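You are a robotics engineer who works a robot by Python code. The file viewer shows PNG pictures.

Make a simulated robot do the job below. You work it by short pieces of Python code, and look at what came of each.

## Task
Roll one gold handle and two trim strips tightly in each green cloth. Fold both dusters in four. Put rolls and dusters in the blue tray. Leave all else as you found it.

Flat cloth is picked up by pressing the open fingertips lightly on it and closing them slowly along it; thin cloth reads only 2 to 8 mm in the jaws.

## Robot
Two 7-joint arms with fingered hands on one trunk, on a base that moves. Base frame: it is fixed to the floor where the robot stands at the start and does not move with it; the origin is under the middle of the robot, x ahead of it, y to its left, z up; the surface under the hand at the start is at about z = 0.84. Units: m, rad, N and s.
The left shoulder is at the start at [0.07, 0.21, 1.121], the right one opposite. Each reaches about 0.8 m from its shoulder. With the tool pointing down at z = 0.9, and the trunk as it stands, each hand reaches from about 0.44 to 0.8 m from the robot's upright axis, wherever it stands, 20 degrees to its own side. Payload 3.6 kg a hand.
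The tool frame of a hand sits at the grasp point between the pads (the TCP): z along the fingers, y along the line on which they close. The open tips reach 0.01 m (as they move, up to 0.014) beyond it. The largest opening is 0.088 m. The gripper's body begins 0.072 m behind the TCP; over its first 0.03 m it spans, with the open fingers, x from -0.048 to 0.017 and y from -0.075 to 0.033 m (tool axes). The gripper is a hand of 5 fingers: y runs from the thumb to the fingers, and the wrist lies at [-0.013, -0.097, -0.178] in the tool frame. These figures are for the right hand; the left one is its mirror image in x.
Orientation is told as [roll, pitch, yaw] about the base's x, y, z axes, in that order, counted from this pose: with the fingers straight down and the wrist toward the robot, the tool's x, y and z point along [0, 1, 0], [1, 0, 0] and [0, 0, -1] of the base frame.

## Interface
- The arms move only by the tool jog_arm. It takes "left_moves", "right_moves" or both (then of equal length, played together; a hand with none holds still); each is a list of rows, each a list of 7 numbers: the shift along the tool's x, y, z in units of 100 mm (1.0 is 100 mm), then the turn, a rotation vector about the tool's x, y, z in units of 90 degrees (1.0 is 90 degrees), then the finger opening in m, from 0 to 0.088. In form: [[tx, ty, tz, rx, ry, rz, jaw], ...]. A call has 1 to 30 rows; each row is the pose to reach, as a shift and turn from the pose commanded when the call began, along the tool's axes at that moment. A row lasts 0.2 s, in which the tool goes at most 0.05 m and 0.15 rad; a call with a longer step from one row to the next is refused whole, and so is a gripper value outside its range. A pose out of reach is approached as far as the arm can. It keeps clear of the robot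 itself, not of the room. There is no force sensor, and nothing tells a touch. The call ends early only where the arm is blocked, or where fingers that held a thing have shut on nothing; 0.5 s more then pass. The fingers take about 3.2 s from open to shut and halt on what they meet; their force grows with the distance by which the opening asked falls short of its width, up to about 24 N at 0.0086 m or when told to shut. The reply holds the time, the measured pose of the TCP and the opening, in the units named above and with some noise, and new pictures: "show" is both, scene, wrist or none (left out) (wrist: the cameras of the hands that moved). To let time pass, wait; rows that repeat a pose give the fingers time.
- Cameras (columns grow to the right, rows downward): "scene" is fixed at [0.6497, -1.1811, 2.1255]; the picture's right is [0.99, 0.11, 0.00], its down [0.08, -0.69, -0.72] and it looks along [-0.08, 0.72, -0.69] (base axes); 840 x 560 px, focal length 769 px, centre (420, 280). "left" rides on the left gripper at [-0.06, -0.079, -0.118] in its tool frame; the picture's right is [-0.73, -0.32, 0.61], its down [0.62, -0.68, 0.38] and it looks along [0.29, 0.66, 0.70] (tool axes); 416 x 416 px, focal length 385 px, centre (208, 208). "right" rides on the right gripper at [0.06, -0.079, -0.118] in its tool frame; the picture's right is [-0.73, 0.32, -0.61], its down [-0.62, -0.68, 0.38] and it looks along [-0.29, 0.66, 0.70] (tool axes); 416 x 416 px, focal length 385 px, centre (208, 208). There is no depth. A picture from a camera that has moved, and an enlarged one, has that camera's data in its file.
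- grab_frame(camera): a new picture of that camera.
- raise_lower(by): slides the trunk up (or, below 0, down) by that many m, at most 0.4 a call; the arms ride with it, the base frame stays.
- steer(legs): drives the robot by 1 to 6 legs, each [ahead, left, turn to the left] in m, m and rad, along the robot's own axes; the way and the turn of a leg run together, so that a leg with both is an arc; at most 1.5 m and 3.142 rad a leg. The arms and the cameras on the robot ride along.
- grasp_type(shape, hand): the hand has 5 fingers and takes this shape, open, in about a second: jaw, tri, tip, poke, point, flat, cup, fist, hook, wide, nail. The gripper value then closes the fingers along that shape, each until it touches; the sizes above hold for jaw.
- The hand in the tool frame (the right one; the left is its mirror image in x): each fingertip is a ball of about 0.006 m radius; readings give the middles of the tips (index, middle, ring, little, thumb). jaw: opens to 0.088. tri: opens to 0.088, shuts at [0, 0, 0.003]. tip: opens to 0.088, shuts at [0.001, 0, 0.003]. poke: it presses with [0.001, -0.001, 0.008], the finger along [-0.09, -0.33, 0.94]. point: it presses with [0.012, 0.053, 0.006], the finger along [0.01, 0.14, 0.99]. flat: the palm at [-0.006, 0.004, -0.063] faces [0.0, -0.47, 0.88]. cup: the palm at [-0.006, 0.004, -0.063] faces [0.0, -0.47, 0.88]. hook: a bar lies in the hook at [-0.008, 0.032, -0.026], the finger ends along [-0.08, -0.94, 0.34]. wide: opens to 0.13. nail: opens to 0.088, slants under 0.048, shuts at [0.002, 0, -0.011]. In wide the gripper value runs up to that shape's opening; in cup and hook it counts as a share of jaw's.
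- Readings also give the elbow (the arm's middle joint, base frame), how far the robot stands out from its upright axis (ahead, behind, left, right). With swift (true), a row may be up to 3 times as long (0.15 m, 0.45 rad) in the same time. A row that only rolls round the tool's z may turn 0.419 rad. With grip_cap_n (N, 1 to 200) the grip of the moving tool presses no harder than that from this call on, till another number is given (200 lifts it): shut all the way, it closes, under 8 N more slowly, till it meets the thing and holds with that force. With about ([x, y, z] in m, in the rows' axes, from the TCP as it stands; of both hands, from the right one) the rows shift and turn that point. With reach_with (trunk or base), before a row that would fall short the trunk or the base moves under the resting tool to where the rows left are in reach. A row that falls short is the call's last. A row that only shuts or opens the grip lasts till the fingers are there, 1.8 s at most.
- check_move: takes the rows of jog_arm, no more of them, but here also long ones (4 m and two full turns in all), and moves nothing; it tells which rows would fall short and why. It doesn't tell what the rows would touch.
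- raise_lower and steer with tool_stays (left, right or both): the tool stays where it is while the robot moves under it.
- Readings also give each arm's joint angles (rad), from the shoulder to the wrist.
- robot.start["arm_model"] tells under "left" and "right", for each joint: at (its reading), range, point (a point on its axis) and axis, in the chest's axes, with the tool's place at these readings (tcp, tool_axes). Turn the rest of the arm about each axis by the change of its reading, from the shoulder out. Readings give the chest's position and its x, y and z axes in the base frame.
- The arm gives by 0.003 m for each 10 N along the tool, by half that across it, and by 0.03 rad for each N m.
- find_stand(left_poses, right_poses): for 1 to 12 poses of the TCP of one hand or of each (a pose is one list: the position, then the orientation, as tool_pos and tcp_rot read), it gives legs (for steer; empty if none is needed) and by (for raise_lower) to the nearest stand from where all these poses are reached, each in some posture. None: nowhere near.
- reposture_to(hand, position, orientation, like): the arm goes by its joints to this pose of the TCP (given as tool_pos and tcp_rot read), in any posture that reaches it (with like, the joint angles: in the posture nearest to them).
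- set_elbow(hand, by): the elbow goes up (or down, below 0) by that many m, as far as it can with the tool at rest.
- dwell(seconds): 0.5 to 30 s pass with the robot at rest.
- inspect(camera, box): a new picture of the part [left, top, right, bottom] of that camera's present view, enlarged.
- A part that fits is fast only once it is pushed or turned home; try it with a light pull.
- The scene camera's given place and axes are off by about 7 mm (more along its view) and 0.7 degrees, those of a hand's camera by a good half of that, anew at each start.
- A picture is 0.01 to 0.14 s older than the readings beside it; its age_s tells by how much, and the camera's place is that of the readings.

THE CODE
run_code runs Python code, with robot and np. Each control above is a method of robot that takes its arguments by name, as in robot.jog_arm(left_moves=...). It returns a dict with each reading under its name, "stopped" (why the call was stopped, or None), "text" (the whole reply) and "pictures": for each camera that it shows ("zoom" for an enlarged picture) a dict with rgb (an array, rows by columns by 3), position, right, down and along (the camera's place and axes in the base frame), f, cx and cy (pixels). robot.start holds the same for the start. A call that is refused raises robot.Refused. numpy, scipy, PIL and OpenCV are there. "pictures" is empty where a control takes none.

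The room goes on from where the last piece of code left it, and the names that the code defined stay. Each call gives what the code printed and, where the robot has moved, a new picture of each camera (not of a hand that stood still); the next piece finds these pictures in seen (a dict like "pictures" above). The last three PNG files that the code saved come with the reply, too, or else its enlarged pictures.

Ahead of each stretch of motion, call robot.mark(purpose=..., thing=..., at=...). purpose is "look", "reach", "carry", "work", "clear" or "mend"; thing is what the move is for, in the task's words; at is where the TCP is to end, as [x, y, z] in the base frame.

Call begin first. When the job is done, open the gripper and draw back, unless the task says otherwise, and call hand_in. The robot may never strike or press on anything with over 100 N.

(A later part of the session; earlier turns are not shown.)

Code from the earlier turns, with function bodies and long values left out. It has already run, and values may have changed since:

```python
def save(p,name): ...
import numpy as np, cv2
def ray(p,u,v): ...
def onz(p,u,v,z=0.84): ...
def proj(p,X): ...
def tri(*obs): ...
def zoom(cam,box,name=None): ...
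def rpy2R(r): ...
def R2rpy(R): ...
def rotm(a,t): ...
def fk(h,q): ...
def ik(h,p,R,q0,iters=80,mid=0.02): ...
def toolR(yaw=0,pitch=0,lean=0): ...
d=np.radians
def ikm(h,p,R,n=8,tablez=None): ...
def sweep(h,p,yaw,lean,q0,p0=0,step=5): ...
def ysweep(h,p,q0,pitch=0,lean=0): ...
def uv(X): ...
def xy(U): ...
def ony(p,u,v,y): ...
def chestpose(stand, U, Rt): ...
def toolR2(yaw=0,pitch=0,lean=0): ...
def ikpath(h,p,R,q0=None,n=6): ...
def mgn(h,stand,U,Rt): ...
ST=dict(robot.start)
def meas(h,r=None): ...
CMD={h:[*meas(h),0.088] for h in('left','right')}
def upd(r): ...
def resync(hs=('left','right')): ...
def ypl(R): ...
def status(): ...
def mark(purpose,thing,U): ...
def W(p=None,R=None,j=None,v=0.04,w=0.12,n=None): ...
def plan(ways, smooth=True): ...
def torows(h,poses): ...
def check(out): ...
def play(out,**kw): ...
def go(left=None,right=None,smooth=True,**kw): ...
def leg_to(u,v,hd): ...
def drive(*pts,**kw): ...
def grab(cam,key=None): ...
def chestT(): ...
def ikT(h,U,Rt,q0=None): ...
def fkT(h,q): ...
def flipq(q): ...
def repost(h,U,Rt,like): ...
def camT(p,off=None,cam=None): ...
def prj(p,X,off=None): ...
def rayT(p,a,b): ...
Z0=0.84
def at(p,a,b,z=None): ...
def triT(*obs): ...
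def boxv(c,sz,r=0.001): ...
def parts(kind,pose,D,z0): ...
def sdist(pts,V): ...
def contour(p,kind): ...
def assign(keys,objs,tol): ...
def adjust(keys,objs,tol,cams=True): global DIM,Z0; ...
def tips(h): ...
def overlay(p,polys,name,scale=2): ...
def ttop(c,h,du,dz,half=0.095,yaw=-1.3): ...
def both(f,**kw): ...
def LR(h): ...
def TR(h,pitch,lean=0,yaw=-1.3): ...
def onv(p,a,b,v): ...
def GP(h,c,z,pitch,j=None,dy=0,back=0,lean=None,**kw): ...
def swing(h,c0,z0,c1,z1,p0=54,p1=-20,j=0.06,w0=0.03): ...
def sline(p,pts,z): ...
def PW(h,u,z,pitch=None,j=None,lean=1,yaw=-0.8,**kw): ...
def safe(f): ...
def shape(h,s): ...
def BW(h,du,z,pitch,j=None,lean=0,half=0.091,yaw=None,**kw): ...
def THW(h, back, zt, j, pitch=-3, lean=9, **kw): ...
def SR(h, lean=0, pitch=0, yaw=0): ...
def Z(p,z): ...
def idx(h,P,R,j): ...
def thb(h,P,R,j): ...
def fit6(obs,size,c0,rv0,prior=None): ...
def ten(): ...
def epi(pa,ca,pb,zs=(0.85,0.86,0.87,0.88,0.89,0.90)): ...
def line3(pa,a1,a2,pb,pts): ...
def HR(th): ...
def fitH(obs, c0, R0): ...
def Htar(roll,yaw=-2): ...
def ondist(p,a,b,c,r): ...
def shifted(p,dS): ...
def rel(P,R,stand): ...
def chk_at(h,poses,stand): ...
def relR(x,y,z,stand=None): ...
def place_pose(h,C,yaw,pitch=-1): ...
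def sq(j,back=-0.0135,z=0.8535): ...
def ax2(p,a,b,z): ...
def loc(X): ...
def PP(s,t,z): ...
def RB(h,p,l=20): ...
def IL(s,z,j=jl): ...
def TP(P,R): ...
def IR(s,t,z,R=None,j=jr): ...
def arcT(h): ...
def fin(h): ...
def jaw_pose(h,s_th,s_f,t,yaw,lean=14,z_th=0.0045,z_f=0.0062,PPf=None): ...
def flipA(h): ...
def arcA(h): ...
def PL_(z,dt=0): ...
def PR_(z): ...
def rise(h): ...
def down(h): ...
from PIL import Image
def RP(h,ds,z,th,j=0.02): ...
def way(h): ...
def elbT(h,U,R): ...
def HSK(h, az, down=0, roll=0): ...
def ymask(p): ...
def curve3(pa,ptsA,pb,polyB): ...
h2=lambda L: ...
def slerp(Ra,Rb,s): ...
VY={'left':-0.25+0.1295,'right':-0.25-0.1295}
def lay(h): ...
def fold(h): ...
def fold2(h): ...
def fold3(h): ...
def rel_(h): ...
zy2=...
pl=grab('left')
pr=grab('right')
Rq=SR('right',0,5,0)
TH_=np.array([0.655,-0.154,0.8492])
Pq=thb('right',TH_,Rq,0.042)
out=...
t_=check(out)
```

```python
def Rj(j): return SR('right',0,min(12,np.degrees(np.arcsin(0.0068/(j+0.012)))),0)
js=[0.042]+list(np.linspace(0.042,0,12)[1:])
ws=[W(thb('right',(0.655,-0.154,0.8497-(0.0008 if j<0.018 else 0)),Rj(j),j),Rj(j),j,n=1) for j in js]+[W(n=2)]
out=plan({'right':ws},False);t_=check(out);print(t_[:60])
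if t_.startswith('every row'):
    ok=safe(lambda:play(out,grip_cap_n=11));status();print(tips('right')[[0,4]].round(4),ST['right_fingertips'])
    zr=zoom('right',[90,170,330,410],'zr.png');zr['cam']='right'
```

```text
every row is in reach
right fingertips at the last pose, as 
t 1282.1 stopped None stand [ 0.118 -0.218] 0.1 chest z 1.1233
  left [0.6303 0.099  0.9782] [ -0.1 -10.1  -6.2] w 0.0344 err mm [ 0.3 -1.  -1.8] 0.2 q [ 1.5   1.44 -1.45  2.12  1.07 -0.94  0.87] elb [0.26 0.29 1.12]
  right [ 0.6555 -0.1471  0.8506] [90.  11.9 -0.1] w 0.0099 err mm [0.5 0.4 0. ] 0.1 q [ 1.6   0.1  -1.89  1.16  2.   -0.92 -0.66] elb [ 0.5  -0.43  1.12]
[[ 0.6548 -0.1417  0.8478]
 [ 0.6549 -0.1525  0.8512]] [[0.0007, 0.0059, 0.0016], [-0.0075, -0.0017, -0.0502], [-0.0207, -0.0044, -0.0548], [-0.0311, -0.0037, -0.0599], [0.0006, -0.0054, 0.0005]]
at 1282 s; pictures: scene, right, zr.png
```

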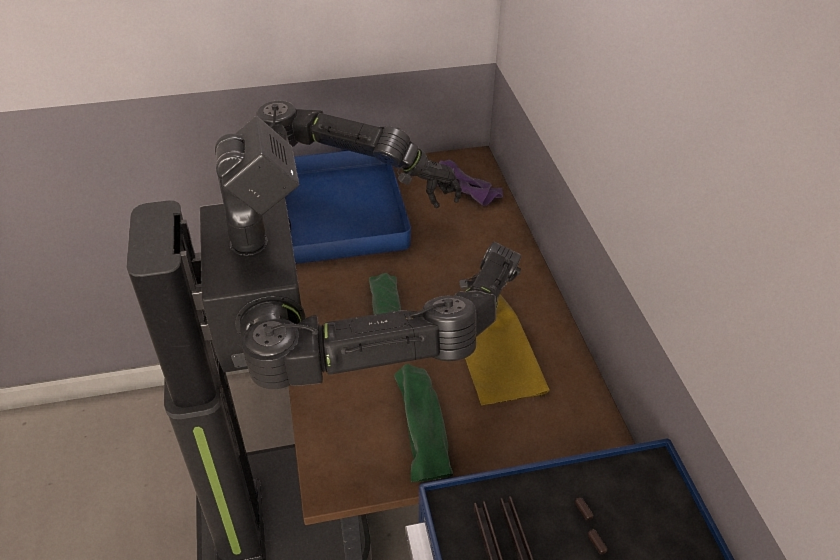

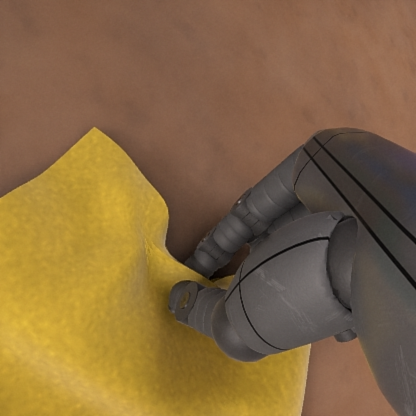

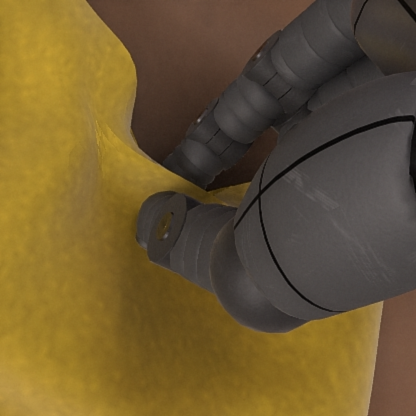

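```python
CMD['right'][2]=0.0
mark('work','yellow duster',(0.657,-0.372,Z0+0.03))
ws=[W((0.655,-0.152,Z0+0.028),SR('right',0,10,0),v=0.008),W((0.656,-0.18,Z0+0.068),SR('right',0,5,0),v=0.014),W((0.656,-0.225,Z0+0.105),SR('right',0,-3,0),v=0.016),W((0.657,-0.262,Z0+0.117),SR('right',0,-12,0),v=0.016)]
out=plan({'right':ws});t_=check(out);print(t_[:60])
if t_.startswith('every row'):
    ok=safe(lambda:play(out));status()
    zy2=zoom('scene',[410,260,590,420],'zy2.png');zy2['cam']='scene'
```

```text
every row is in reach
right fingertips at the last pose, as 
t 1285.4 stopped None stand [ 0.118 -0.218] 0.1 chest z 1.121
  left [0.6302 0.0984 0.9784] [ -0.1 -10.1  -6.2] w 0.0344 err mm [ 0.2 -1.6 -1.6] 0.2 q [ 1.5   1.44 -1.44  2.12  1.08 -0.94  0.86] elb [0.26 0.29 1.12]
  right [ 0.6576 -0.2621  0.956 ] [ 89.9 -11.9   0.1] w 0.0074 err mm [ 0.6 -0.1  0.1] 0.2 q [ 1.59  0.65 -1.63  1.48  2.26 -0.94 -0.97] elb [ 0.45 -0.59  1.12]
at 1285 s; pictures: scene, right, zy2.png
```

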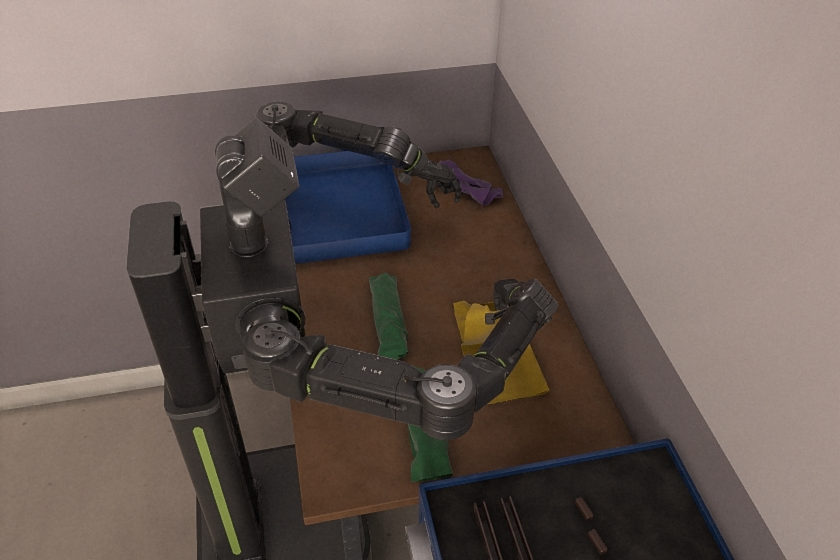

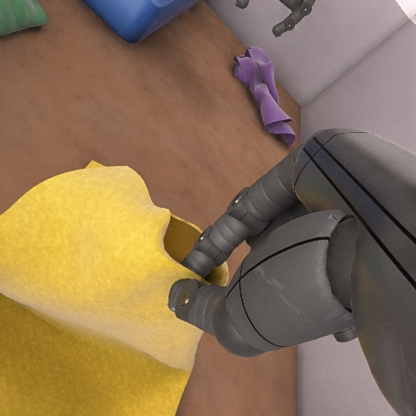

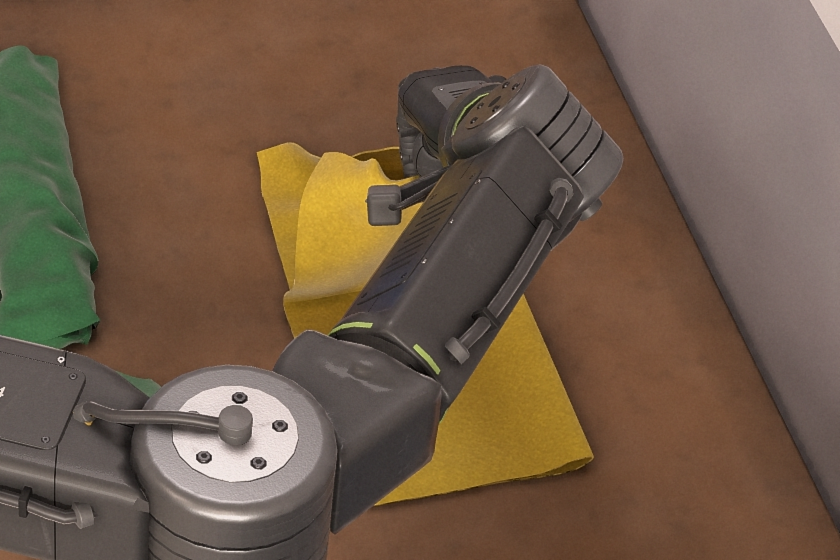

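```python
print('bottom corner now',at(zy2,258,152,0.842).round(4))
mark('mend','yellow duster',(0.655,-0.143,Z0+0.016))
Rq=SR('right',0,10,0)
ws=[W((0.656,-0.225,Z0+0.103),SR('right',0,-3,0),v=0.018),W((0.655,-0.18,Z0+0.066),SR('right',0,5,0),v=0.018),W((0.655,-0.150,Z0+0.03),Rq,v=0.014),W((0.655,-0.144,Z0+0.015),Rq,v=0.008)]
T0_=np.array([0.655,-0.151,Z0+0.0135])
ws+=[W(thb('right',T0_,Rq,j),Rq,j,n=1) for j in (0.012,0.018,0.024,0.03,0.036,0.042)]
ws+=[W((0.645,-0.135,Z0+0.05),SR('right',0,5,0),v=0.018),W((0.625,-0.165,Z0+0.085),SR('right',-8,3,0),v=0.025)]
out=plan({'right':ws});t_=check(out);print(t_[:60])
if t_.startswith('every row'):
    ok=safe(lambda:play(out));status()
    zy2=zoom('scene',[410,260,590,420],'zy2.png');zy2['cam']='scene'
```

```text
bottom corner now [ 0.5994 -0.1108  0.842 ]
every row is in reach
right fingertips at the last pose, as 
t 1291.2 stopped None stand [ 0.118 -0.218] 0.1 chest z 1.1236
  left [0.6304 0.0991 0.9781] [ -0.1 -10.1  -6.2] w 0.0344 err mm [ 0.4 -0.9 -1.9] 0.2 q [ 1.49  1.44 -1.45  2.12  1.07 -0.94  0.87] elb [0.26 0.29 1.12]
  right [ 0.6252 -0.1645  0.9234] [89.4  2.9 -8.1] w 0.0431 err mm [ 0.2  0.5 -0.5] 0.2 q [ 1.78  0.35 -1.89  1.61  1.89 -0.71 -0.47] elb [ 0.48 -0.51  1.18]
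at 1291 s; pictures: scene, right, zy2.png
```

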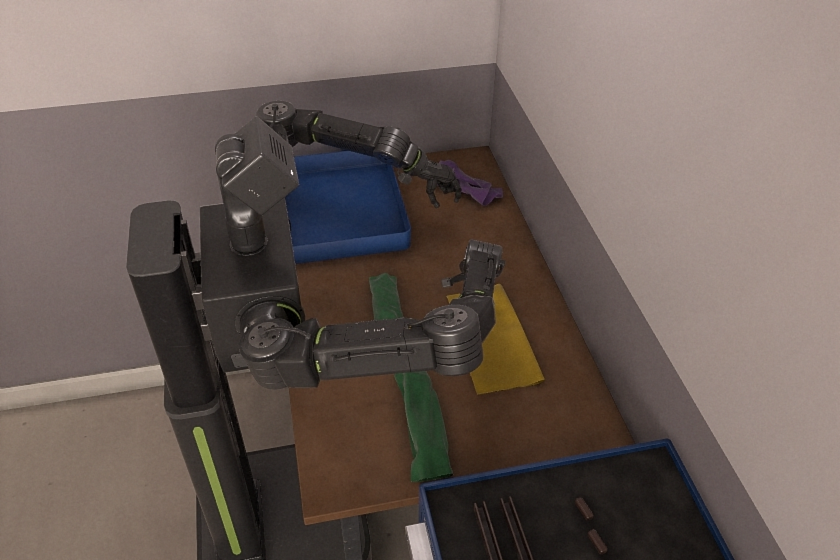

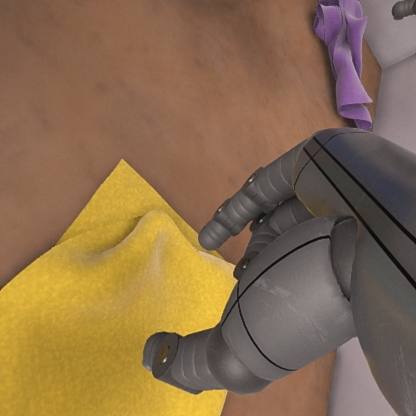

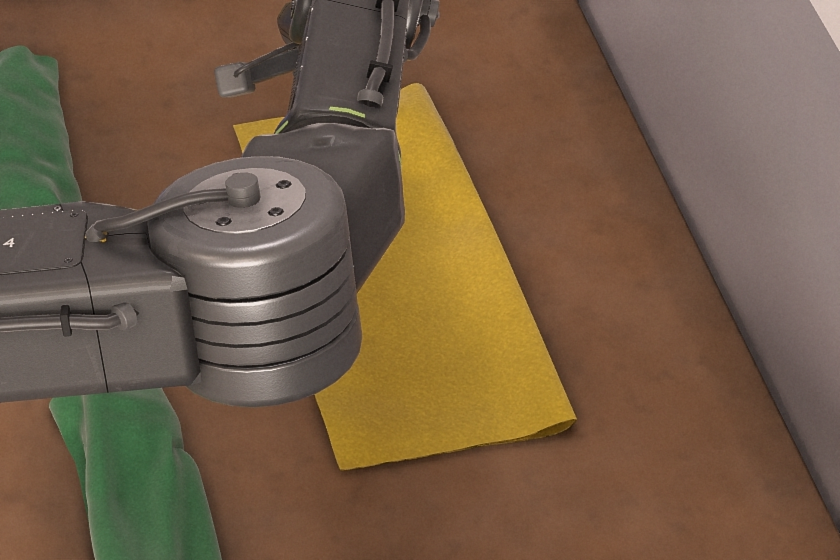

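```python
pr=grab('right');zr=zoom('right',[20,130,260,370]);zr['cam']='right';Image.fromarray(zr['rgb']).resize((832,832)).save('zr.png')
print('bottom NL',triT((zy2,233,125),(pr,122,158)))
print('FL',at(zy2,422,84,0.852).round(4),'FR',at(zy2,577,421,0.847).round(4),'NR',at(zy2,340,470,0.842).round(4))
for c in [(122,158),(165,205),(200,240),(55,245),(0,287)]: print(c,at(pr,*c,0.842).round(4))
for c in [(158,210),(138,218),(110,255),(70,262),(190,245),(230,265)]: print('top',c,at(pr,*c,0.85).round(4))
```

```text
bottom NL (array([ 0.5884, -0.0862,  0.8459]), [0.0002, 0.0002])
FL [ 0.7227 -0.0812  0.852 ] FR [ 0.7311 -0.3794  0.847 ] NR [ 0.5811 -0.3806  0.842 ]
(122, 158) [ 0.5894 -0.0832  0.842 ]
(165, 205) [ 0.6311 -0.0856  0.842 ]
(200, 240) [ 0.6679 -0.0857  0.842 ]
(55, 245) [ 0.5902 -0.1548  0.842 ]
(0, 287) [ 0.5825 -0.1865  0.842 ]
top (158, 210) [ 0.6254 -0.0986  0.85  ]
top (138, 218) [ 0.6172 -0.1132  0.85  ]
top (110, 255) [ 0.6153 -0.1432  0.85  ]
top (70, 262) [ 0.5997 -0.1602  0.85  ]
top (190, 245) [ 0.6577 -0.1008  0.85  ]
top (230, 265) [ 0.6948 -0.0889  0.85  ]
at 1291 s; pictures: zr.png
```

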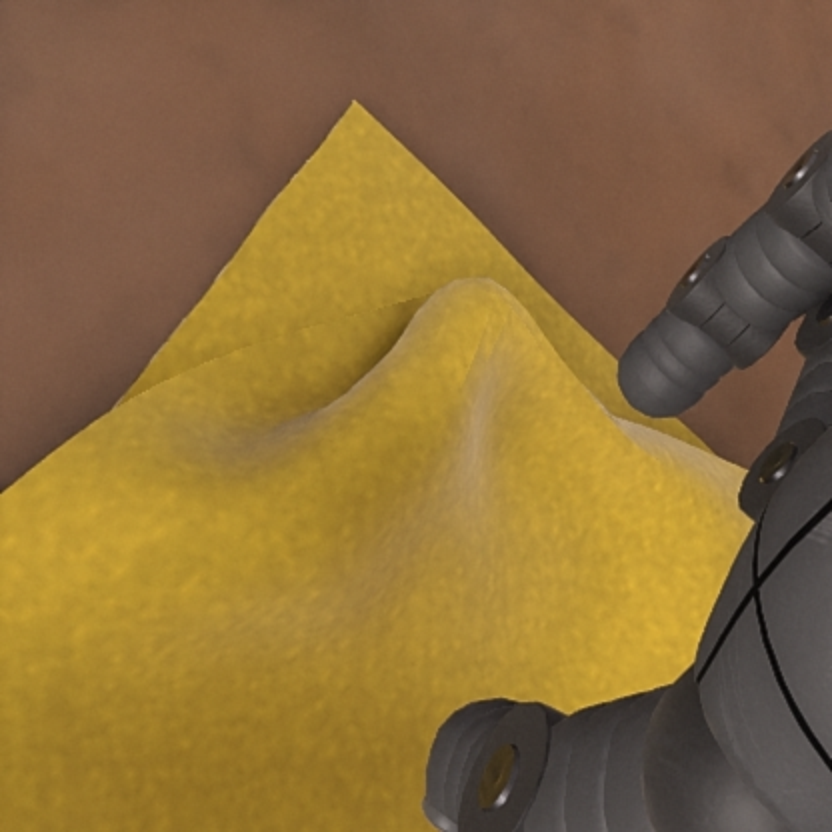

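```python
for c in [(115,407),(200,365),(300,328),(420,297),(330,355),(370,335)]: print(c,at(zr,c[0]/2,c[1]/2,0.8455).round(4))
S_=at(zr,345/2,347/2,0.8455);print(S_)
Rq=SR('right',-12,16,0);jj=0.026
A_=np.array([S_[0],S_[1],0.8502]);B_=A_+[-0.024,0.003,0]
ws=[W(idx('right',A_+[-0.006,0,0.03],Rq,jj),Rq,jj,v=0.02),W(idx('right',A_+[-0.002,0,0.008],Rq,jj),v=0.012),W(idx('right',A_,Rq,jj),v=0.004),W(n=1),W(idx('right',B_,Rq,jj),v=0.005),W(n=1),W(idx('right',B_+[0,0,0.02],Rq,jj),v=0.01),W((0.61,-0.175,0.915),SR('right',-8,5,0),0.04,v=0.025)]
out=plan({'right':ws},False);t_=check(out);print(t_[:60],len(out['right']))
mark('mend','yellow duster',idx('right',B_,Rq,jj))
if t_.startswith('every row'):
    ok=safe(lambda:play(out));status()
    zy2=zoom('scene',[410,260,590,420],'zy2.png');zy2['cam']='scene'
    zr=zoom('right',[20,100,260,340]);zr['cam']='right';Image.fromarray(zr['rgb']).resize((832,832)).save('zr.png')
```

```text
(115, 407) [ 0.5895 -0.1579  0.8455]
(200, 365) [ 0.5957 -0.1443  0.8455]
(300, 328) [ 0.6052 -0.128   0.8455]
(420, 297) [ 0.6197 -0.1074  0.8455]
(330, 355) [ 0.612  -0.1281  0.8455]
(370, 335) [ 0.6159 -0.1201  0.8455]
[ 0.6134 -0.1251  0.8455]
every row is in reach
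right fingertips at the last pose, as  20
t 1295.8 stopped None stand [ 0.118 -0.218] 0.1 chest z 1.1231
  left [0.6302 0.0991 0.9781] [ -0.1 -10.1  -6.2] w 0.0344 err mm [ 0.2 -0.9 -1.9] 0.2 q [ 1.5   1.44 -1.45  2.12  1.08 -0.94  0.87] elb [0.26 0.29 1.12]
  right [ 0.6108 -0.1749  0.9153] [89.5  5.  -8. ] w 0.0384 err mm [0.8 0.1 0.3] 0.2 q [ 1.77  0.38 -1.89  1.68  1.81 -0.74 -0.4 ] elb [ 0.48 -0.52  1.17]
at 1296 s; pictures: scene, right, zy2.png, zr.png
```

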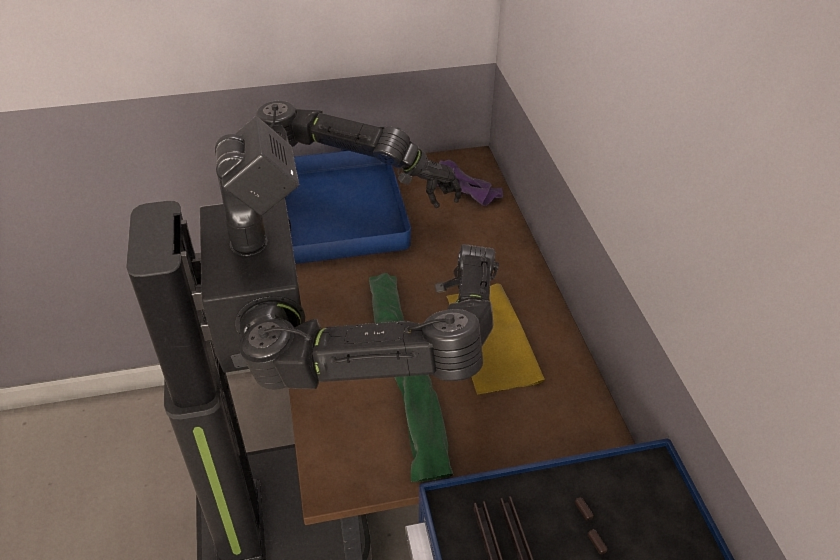

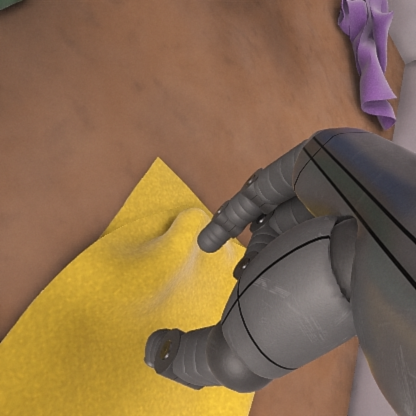

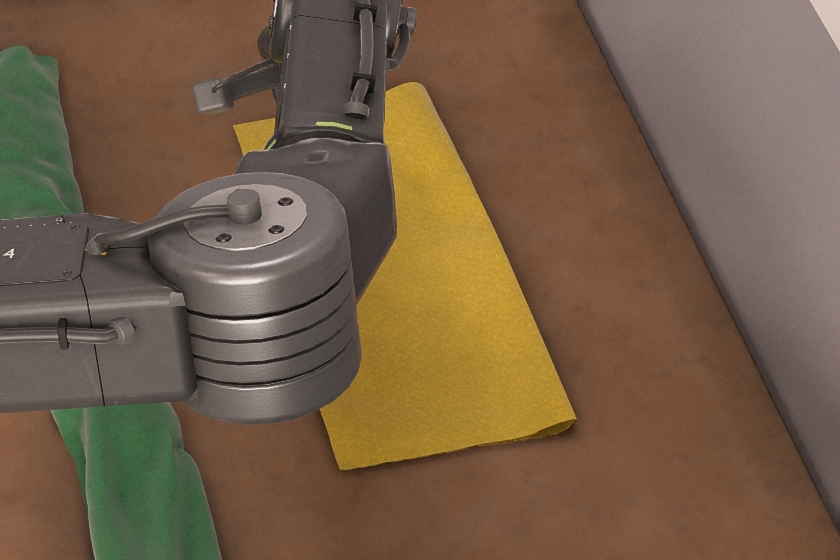

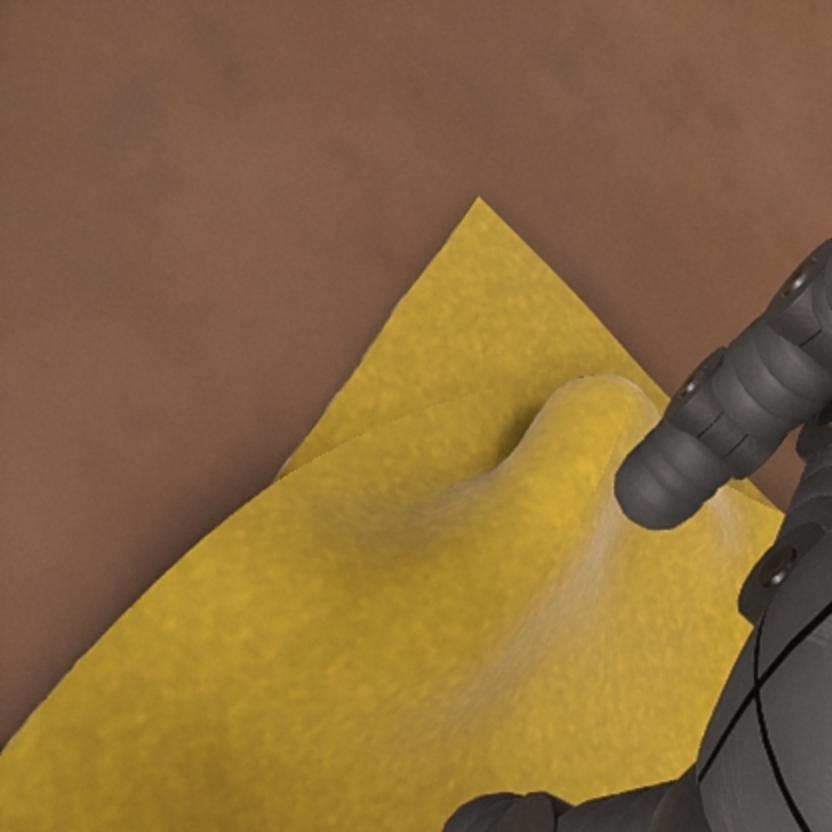

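```python
zr['cam']='right'
for c in [(275,480),(380,425),(480,390),(560,375),(470,430)]: print(c,at(zr,c[0]/2,c[1]/2,0.845).round(4))
S_=at(zr,478/2,425/2,0.845);print(S_)
A_=np.array([S_[0],S_[1],0.8467]);B_=A_+[-0.023,0.002,0]
ws=[W(idx('right',A_+[-0.006,0,0.03],Rq,jj),Rq,jj,v=0.02),W(idx('right',A_+[-0.002,0,0.009],Rq,jj),v=0.012),W(idx('right',A_,Rq,jj),v=0.004),W(n=1),W(idx('right',B_,Rq,jj),v=0.005),W(n=1),W(idx('right',B_+[0,0,0.02],Rq,jj),v=0.01),W((0.61,-0.175,0.915),SR('right',-8,5,0),0.04,v=0.025)]
out=plan({'right':ws},False);t_=check(out);print(t_[:60],len(out['right']))
if t_.startswith('every row'):
    ok=safe(lambda:play(out));status()
    zy2=zoom('scene',[410,260,590,420],'zy2.png');zy2['cam']='scene'
    zr=zoom('right',[20,100,260,340]);zr['cam']='right';Image.fromarray(zr['rgb']).resize((832,832)).save('zr.png')
```

```text
(275, 480) [ 0.5892 -0.1548  0.845 ]
(380, 425) [ 0.598  -0.1353  0.845 ]
(480, 390) [ 0.6096 -0.1166  0.845 ]
(560, 375) [ 0.6214 -0.1016  0.845 ]
(470, 430) [ 0.612 -0.124  0.845]
[ 0.6128 -0.1221  0.845 ]
every row is in reach
right fingertips at the last pose, as  20
t 1300.4 stopped None stand [ 0.118 -0.218] 0.1 chest z 1.124
  left [0.6303 0.099  0.9782] [ -0.1 -10.1  -6.2] w 0.0344 err mm [ 0.3 -1.  -1.8] 0.2 q [ 1.49  1.44 -1.45  2.12  1.07 -0.94  0.87] elb [0.26 0.29 1.12]
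  right [ 0.6108 -0.1749  0.9152] [89.3  4.8 -8.1] w 0.0375 err mm [0.8 0.1 0.2] 0.2 q [ 1.77  0.38 -1.89  1.69  1.8  -0.73 -0.39] elb [ 0.48 -0.52  1.17]
at 1300 s; pictures: scene, zy2.png, zr.png
```

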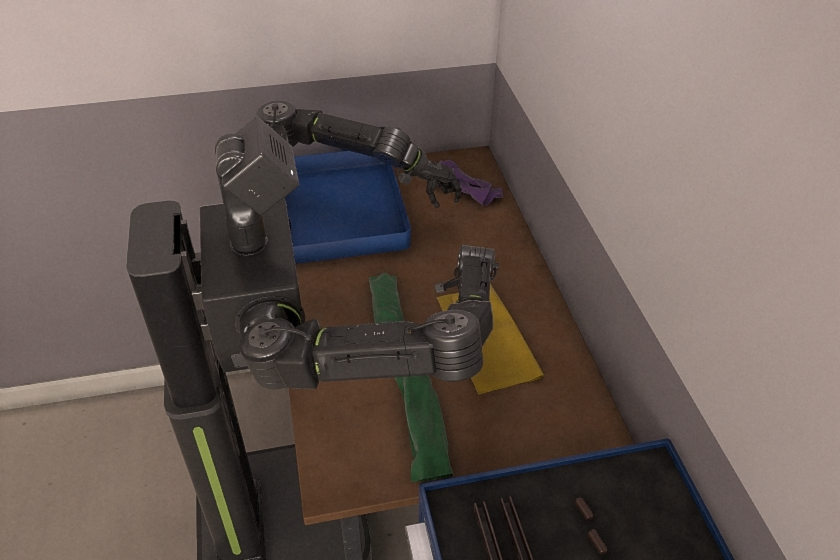

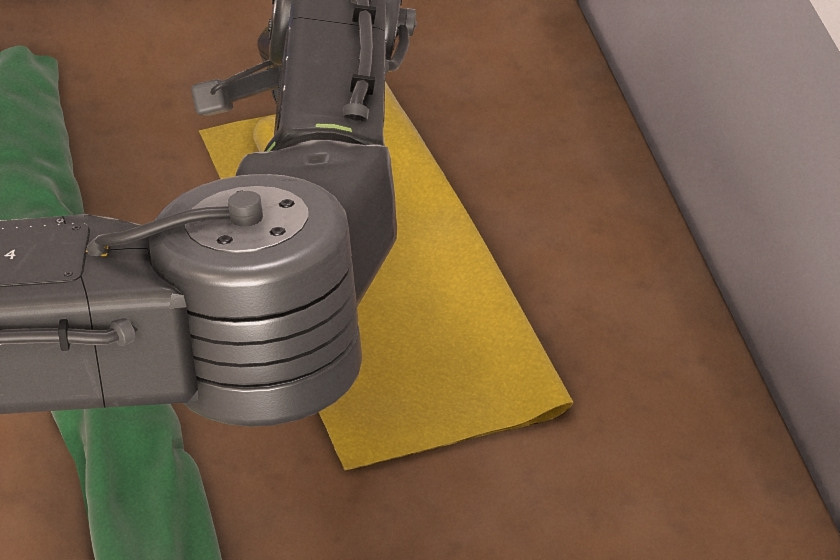

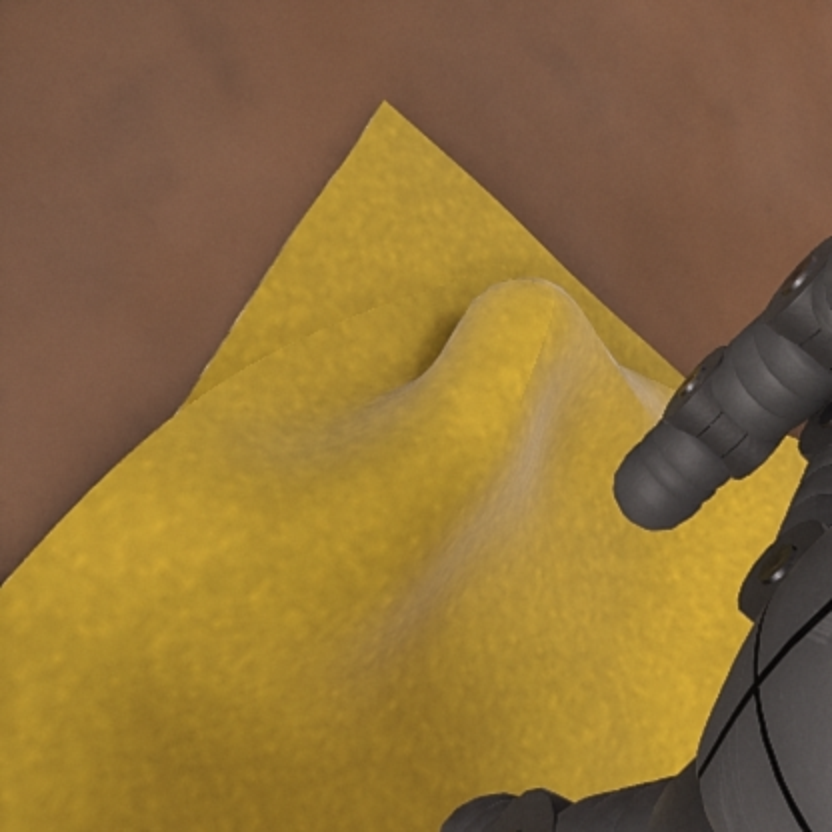

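```python
print('bottom NL',triT((zy2,199,130),(zr,385/2,100/2)))
print('FR',at(zy2,573,404,0.847).round(4),'NR',at(zy2,344,470,0.842).round(4))
print('bottom edge',[at(zr,a/2,b/2,0.842).round(4).tolist() for a,b in [(385,100),(560,265),(685,375)]])
print('top near edge',[at(zr,a/2,b/2,0.845).round(4).tolist() for a,b in [(0,585),(178,410),(300,340),(420,295)]])
for zz in (0.855,0.862,0.87): print(zz,'crest',at(zr,535/2,280/2,zz).round(4),'flank',at(zr,480/2,293/2,zz).round(4),'scene',at(zy2,258,119,zz).round(4),'foot',at(zr,630/2,372/2,zz).round(4))
zs=zoom('scene',[430,275,475,305],'zs.png');zs['cam']='scene'
```

```text
bottom NL (array([ 0.5648, -0.0867,  0.8463]), [0.0006, 0.0006])
FR [ 0.7331 -0.3663  0.847 ] NR [ 0.5835 -0.3811  0.842 ]
bottom edge [[0.566, -0.0836, 0.842], [0.6115, -0.0802, 0.842], [0.6481, -0.076, 0.842]]
top near edge [[0.5677, -0.1909, 0.845], [0.5714, -0.1562, 0.845], [0.5794, -0.1336, 0.845], [0.5912, -0.1109, 0.845]]
0.855 crest [ 0.6036 -0.0982  0.855 ] flank [ 0.5965 -0.109   0.855 ] scene [ 0.6036 -0.0929  0.855 ] foot [ 0.6293 -0.0971  0.855 ]
0.862 crest [ 0.6009 -0.104   0.862 ] flank [ 0.594  -0.1144  0.862 ] scene [ 0.6016 -0.0996  0.862 ] foot [ 0.6255 -0.1029  0.862 ]
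0.87 crest [ 0.5977 -0.1107  0.87  ] flank [ 0.5912 -0.1205  0.87  ] scene [ 0.5994 -0.1073  0.87  ] foot [ 0.6212 -0.1096  0.87  ]
at 1300 s; pictures: zs.png
```

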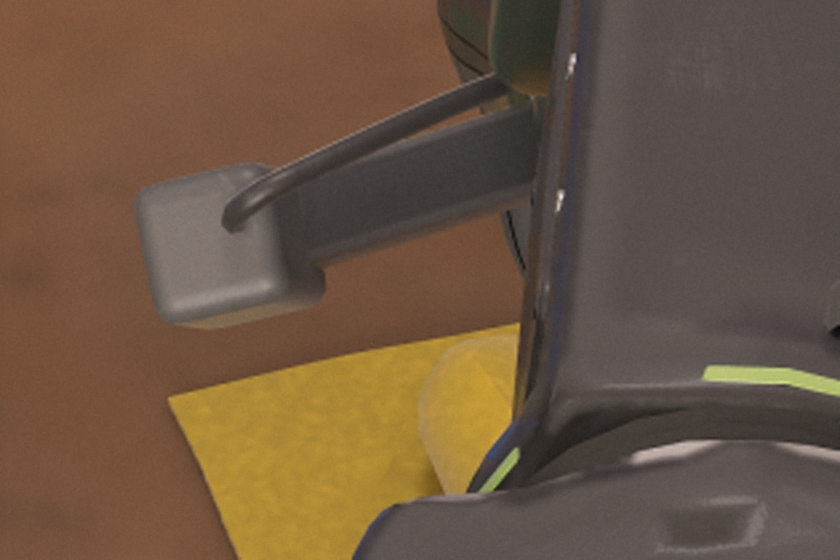

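```python
Rq=TR('right',0,0,0);PA_=np.array([0.605,-0.113,0.8525])
ws=[W((0.608,-0.14,0.91),TR('right',0,0,35),0.04),W(TP(PA_+[0,0,0.035],Rq),Rq,0.042),W(TP(PA_,Rq),v=0.01),W(n=1)]
out=plan({'right':ws});t_=check(out);print(t_[:200],len(out['right']))
mark('mend','yellow duster',PA_)
if t_.startswith('every row'):
    ok=safe(lambda:play(out));status();print(tips('right')[[0,4]].round(4))
    zr=zoom('right',[90,170,330,410],'zr.png');zr['cam']='right'
```

```text
every row is in reach
right fingertips at the last pose, as now bent (base frame): [[0.634, 0.093, 0.852], [0.609, 0.077, 0.894], [0.611, 0.063, 0.902], [0.613, 0.053, 0.907], [0.584, 0.076, 0.852]] 20
t 1304.9 stopped None stand [ 0.118 -0.218] 0.1 chest z 1.1227
  left [0.6303 0.0989 0.9782] [ -0.1 -10.1  -6.2] w 0.0344 err mm [ 0.3 -1.1 -1.8] 0.2 q [ 1.5   1.44 -1.45  2.12  1.08 -0.94  0.87] elb [0.26 0.29 1.12]
  right [ 0.6052 -0.113   0.8556] [ 0.1  0.1 -0.1] w 0.04 err mm [0.2 0.  0.1] 0.2 q [ 1.69 -0.02 -1.97  1.66  0.99 -1.28  1.87] elb [ 0.49 -0.4   1.15]
[[ 0.6312 -0.113   0.8525]
 [ 0.5778 -0.1128  0.8531]]
at 1305 s; pictures: scene, right, zr.png
```

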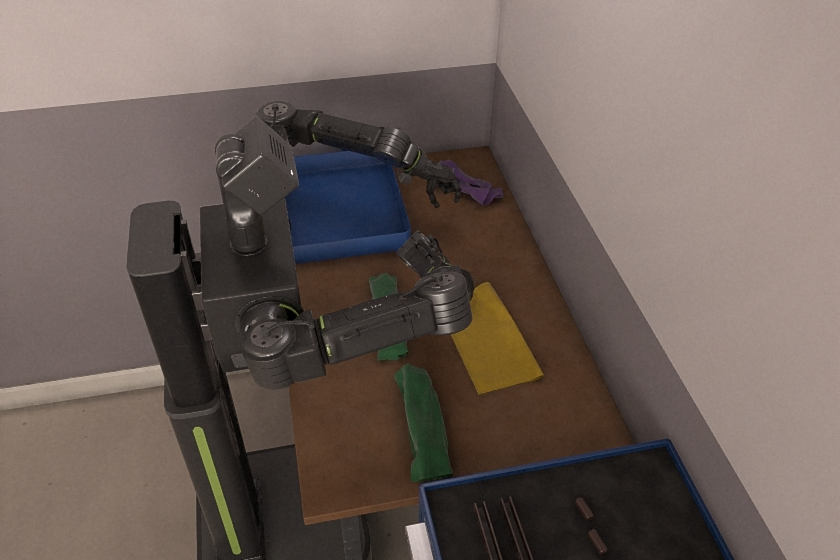

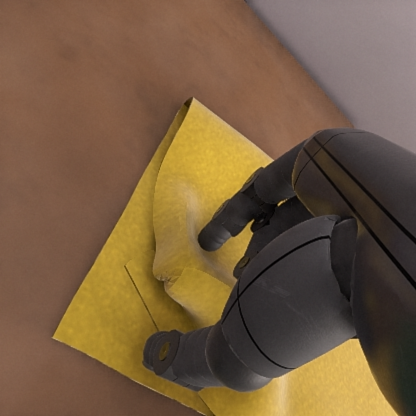

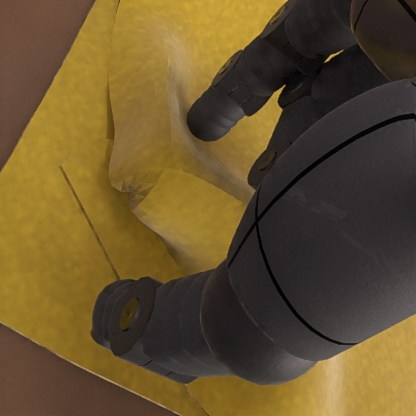

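```python
pr=grab('right')
for nm,c,zz in [('top corner',(60,166),0.8445),('top near edge',(118,279),0.8445),('top near edge2',(205,415),0.8445),('top left edge',(108,142),0.8445),('kink',(125,192),0.86),('kink',(125,192),0.866),('lip',(112,130),0.856),('lip',(118,40),0.848),('flank',(180,270),0.855),('idx',(212,118),0.8525)]:
    print(nm,at(zr,*c,zz).round(4))
print('bottom NL',at(pr,53,338,0.845).round(4),'FL',at(pr,193,97,0.85).round(4),'edge',at(pr,120,220,0.842).round(4))
```

```text
top corner [ 0.5985 -0.0879  0.8445]
top near edge [ 0.5851 -0.1119  0.8445]
top near edge2 [ 0.5714 -0.1443  0.8445]
top left edge [ 0.6109 -0.0948  0.8445]
kink [ 0.594  -0.0983  0.86  ]
kink [ 0.5905 -0.096   0.866 ]
lip [ 0.6065 -0.0907  0.856 ]
lip [ 0.6339 -0.083   0.848 ]
flank [ 0.59   -0.1195  0.855 ]
idx [ 0.6304 -0.1133  0.8525]
bottom NL [ 0.5632 -0.08    0.845 ] FL [ 0.6986 -0.0709  0.85  ] edge [ 0.615 -0.077  0.842]
at 1305 s; pictures: none, as the robot has not moved
```

```python
Rq=TR('right',-0.5,0,0);I_=np.array([0.646,-0.106,0.8467])
ws=[W(idx('right',I_+[0,0,0.005],Rq,0.039),Rq,0.039,v=0.006),W(idx('right',I_,Rq,0.039),v=0.003),W(n=1)]
ws+=[W(idx('right',I_,Rq,j),Rq,j,n=1) for j in np.linspace(0.039,0.066,8)[1:]]+[W(n=1)]
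ws+=[W(idx('right',I_+[0,0,0.02],Rq,0.066),v=0.008),W(TP((0.618,-0.105,0.895),Rq),None,0.05,v=0.015)]
out=plan({'right':ws},False);t_=check(out);print(t_[:60],len(out['right']))
if t_.startswith('every row'):
    ok=safe(lambda:play(out));status()
    zr=zoom('right',[0,130,286,416]);zr['cam']='right';Image.fromarray(zr['rgb']).resize((832,832)).save('zr.png')
    zy2=zoom('scene',[410,260,590,420],'zy2.png');zy2['cam']='scene'
```

```text
every row is in reach
right fingertips at the last pose, as  20
t 1309.5 stopped None stand [ 0.119 -0.218] 0.1 chest z 1.1228
  left [0.6303 0.099  0.9782] [ -0.1 -10.1  -6.2] w 0.0344 err mm [ 0.3 -1.  -1.8] 0.2 q [ 1.5   1.44 -1.45  2.12  1.08 -0.94  0.87] elb [0.26 0.29 1.12]
  right [ 0.6186 -0.1045  0.8983] [ 0.1 -0.3 -0.3] w 0.0493 err mm [0.6 0.5 0.3] 0.4 q [ 1.76 -0.03 -1.91  1.61  1.07 -1.31  1.79] elb [ 0.49 -0.39  1.17]
at 1310 s; pictures: scene, right, zr.png, zy2.png
```

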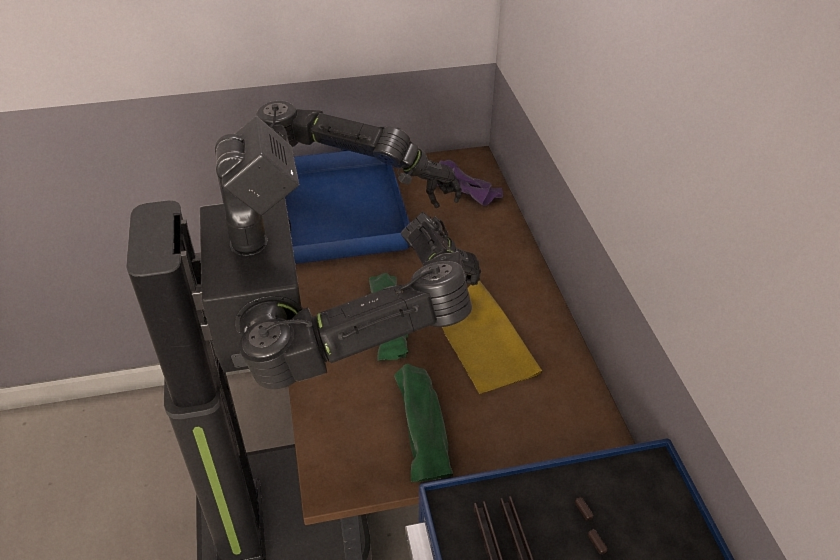

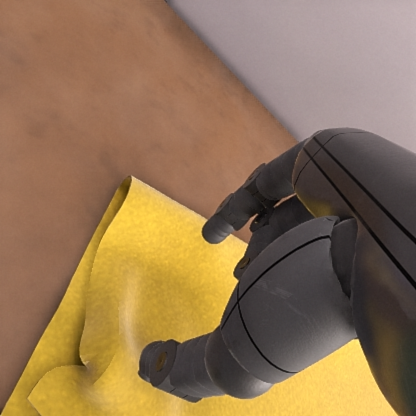

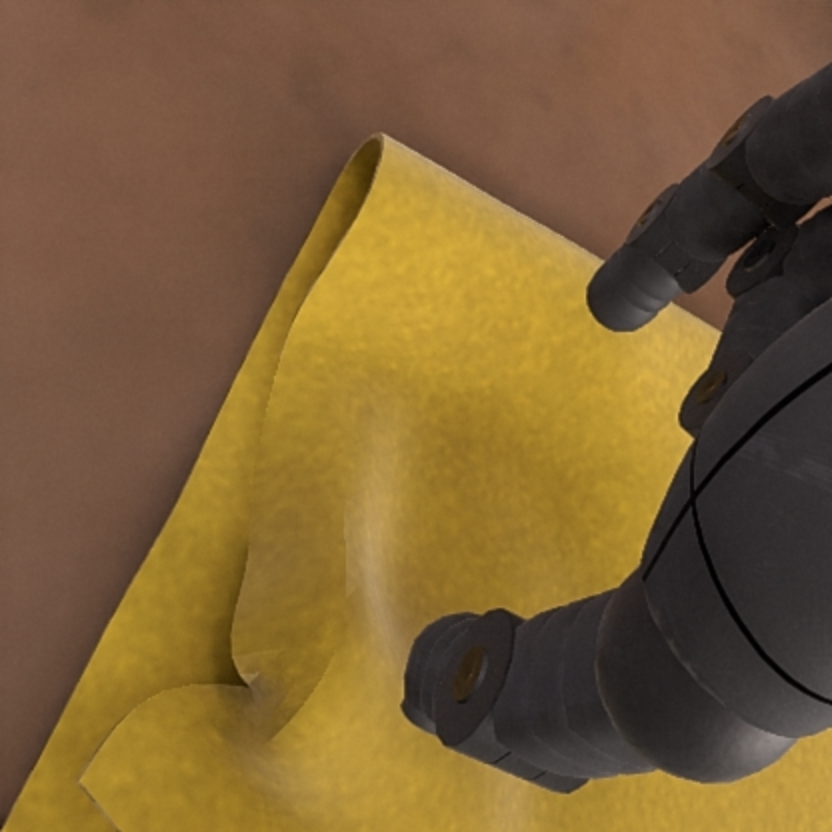

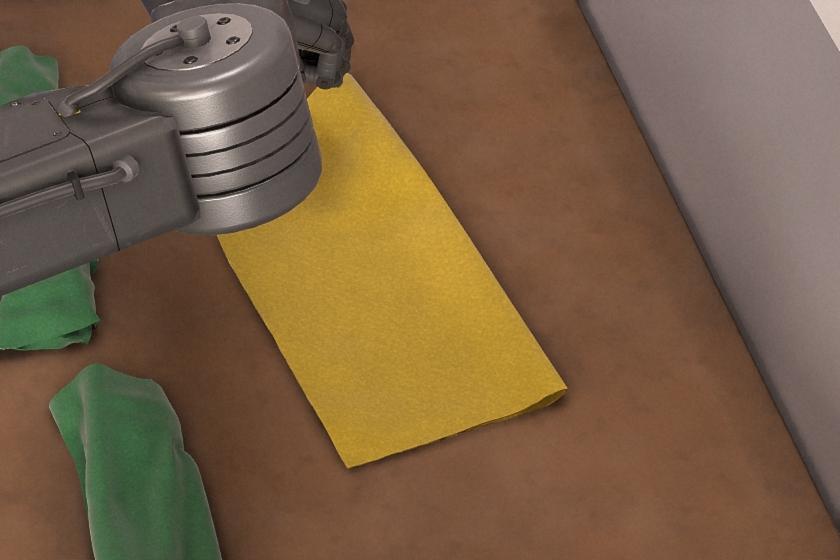

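```python
pr=grab('right');ps=grab('scene')
for nm,c,zz in [('top corner',(80,780),0.847),('top near',(118,830),0.846),('kink',(250,686),0.85),('lip',(232,640),0.852),('top edge',(280,360),0.845),('FL',(382,134),0.85),('bot edge',(0,826),0.842),('bot edge',(170,515),0.842),('bot edge',(290,270),0.842)]:
    print(nm,at(zr,c[0]/2,c[1]/2,zz).round(4))
print('FR',at(zy2,567,390,0.849).round(4),'NR',at(zy2,348,467,0.842).round(4),'near edge',at(zy2,218,237,0.842).round(4),at(zy2,285,358,0.842).round(4),'far',at(zy2,352,75,0.85).round(4),at(zy2,450,210,0.85).round(4))
```

```text
top corner [ 0.5658 -0.0841  0.847 ]
top near [ 0.5632 -0.0921  0.846 ]
kink [ 0.5852 -0.097   0.85  ]
lip [ 0.5885 -0.0907  0.852 ]
top edge [ 0.6316 -0.0753  0.845 ]
FL [ 0.6794 -0.0662  0.85  ]
bot edge [ 0.5581 -0.0797  0.842 ]
bot edge [ 0.6017 -0.0752  0.842 ]
bot edge [ 0.6484 -0.0683  0.842 ]
FR [ 0.7324 -0.3566  0.849 ] NR [ 0.5864 -0.3795  0.842 ] near edge [ 0.5546 -0.1803  0.842 ] [ 0.5712 -0.2889  0.842 ] far [ 0.6789 -0.0604  0.85  ] [ 0.7069 -0.1968  0.85  ]
at 1310 s; pictures: none, as the robot has not moved
```

```python
NR=at(zy2,348,467,0.842);yw=8.9;aY=np.array([-np.sin(d(yw)),np.cos(d(yw)),0]);bY=np.array([np.cos(d(yw)),np.sin(d(yw)),0])
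def YP(a,b,z): p=NR+a*aY+b*bY;p[2]=z;return p
print(YP(0.3,0,0).round(4),(np.array([0.5581,-0.0797,0.842])-NR)@np.c_[aY,bY],(np.array([0.6794,-0.0662,0.842])-NR)@np.c_[aY,bY],(np.array([0.6017,-0.0752,0.842])-NR)@np.c_[aY,bY])
Rq=TR('right',0,0,yw);C_=YP(0.270,0.074,0.8470);print(C_)
ws=[W(TP(C_+[0,0,0.015],Rq),Rq,0.046,v=0.015),W(TP(C_,Rq),v=0.005),W(n=1),W(TP(C_+[0,0,-0.0010],Rq),None,0.0,n=11),W(n=2)]
out=plan({'right':ws},False);t_=check(out);print(t_[:60],len(out['right']))
mark('reach','yellow duster',C_)
if t_.startswith('every row'):
    ok=safe(lambda:play(out,grip_cap_n=13));status();print(tips('right')[[0,4]].round(4),ST['right_fingertips'])
    zr=zoom('right',[30,130,316,416]);zr['cam']='right';Image.fromarray(zr['rgb']).resize((832,832)).save('zr.png')
```

```text
[ 0.54   -0.0831  0.    ] [0.3006 0.0184] [0.2951 0.1403] [0.2983 0.0621]
[ 0.6178 -0.1013  0.847 ]
every row is in reach
right fingertips at the last pose, as  20
t 1314.6 stopped None stand [ 0.118 -0.218] 0.1 chest z 1.1229
  left [0.63   0.0988 0.9784] [ -0.1 -10.1  -6.2] w 0.0344 err mm [ 0.  -1.2 -1.6] 0.2 q [ 1.5   1.44 -1.45  2.12  1.08 -0.94  0.87] elb [0.26 0.29 1.12]
  right [ 0.6182 -0.1011  0.8502] [ 8.7  0.2 -0.1] w 0.0109 err mm [0.4 0.2 1.2] 0.3 q [ 1.66 -0.01 -1.96  1.6   0.96 -1.17  1.7 ] elb [ 0.49 -0.4   1.14]
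[[ 0.6259 -0.0956  0.8487]
 [ 0.6131 -0.0996  0.8496]] [[0.0042, 0.0085, 0.0015], [-0.0071, -0.002, -0.0492], [-0.0204, -0.0036, -0.0544], [-0.031, -0.005, -0.0587], [0.0022, -0.0048, 0.0006]]
at 1315 s; pictures: scene, right, zr.png
```

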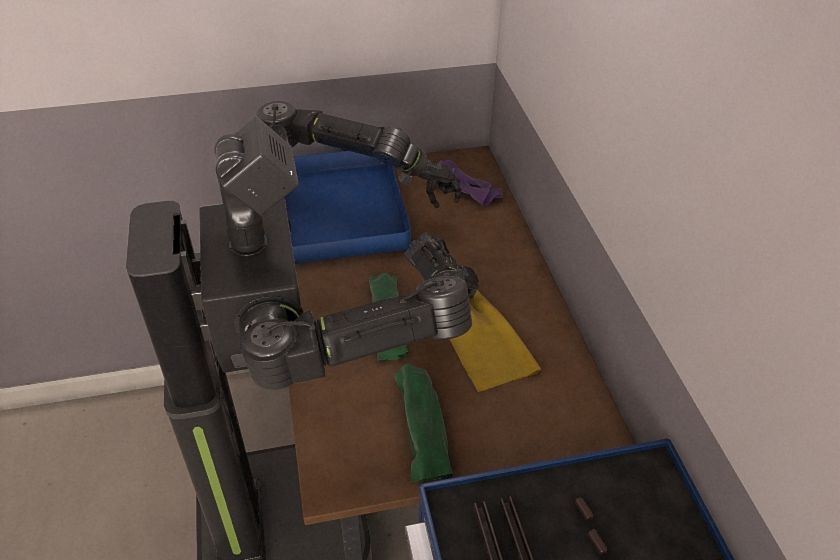

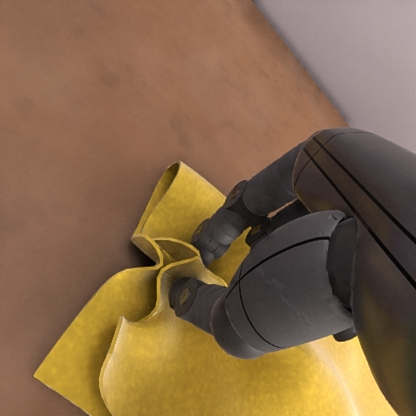

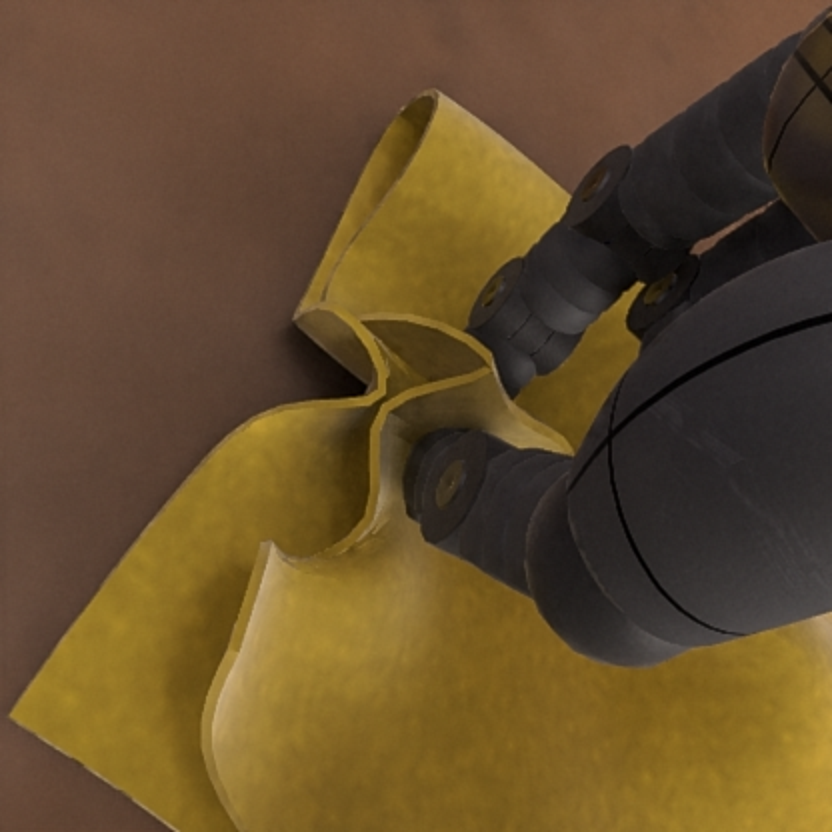

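```python
resync(['right']);CMD['right'][2]=0.0
mark('work','yellow duster',YP(0.03,0.074,Z0+0.035))
ok=safe(lambda:go(right=[W(YP(0.268,0.074,Z0+0.025),TR('right',0,3,yw),v=0.005),W(YP(0.258,0.074,Z0+0.048),TR('right',0,8,yw),v=0.01)]));status()
zr=zoom('right',[30,130,316,416]);zr['cam']='right';Image.fromarray(zr['rgb']).resize((832,832)).save('zr.png')
```

```text
t 1316.4 stopped None stand [ 0.118 -0.218] 0.1 chest z 1.1232
  left [0.6303 0.099  0.9782] [ -0.1 -10.1  -6.2] w 0.0344 err mm [ 0.3 -1.  -1.8] 0.2 q [ 1.5   1.44 -1.45  2.12  1.08 -0.94  0.87] elb [0.26 0.29 1.12]
  right [ 0.6193 -0.1127  0.8855] [ 9.1 -0.2  8.1] w 0.0109 err mm [-0.3  0.4 -1.4] 0.3 q [ 1.7   0.13 -1.91  1.73  0.94 -1.09  1.74] elb [ 0.5  -0.44  1.16]
at 1316 s; pictures: scene, right, zr.png
```

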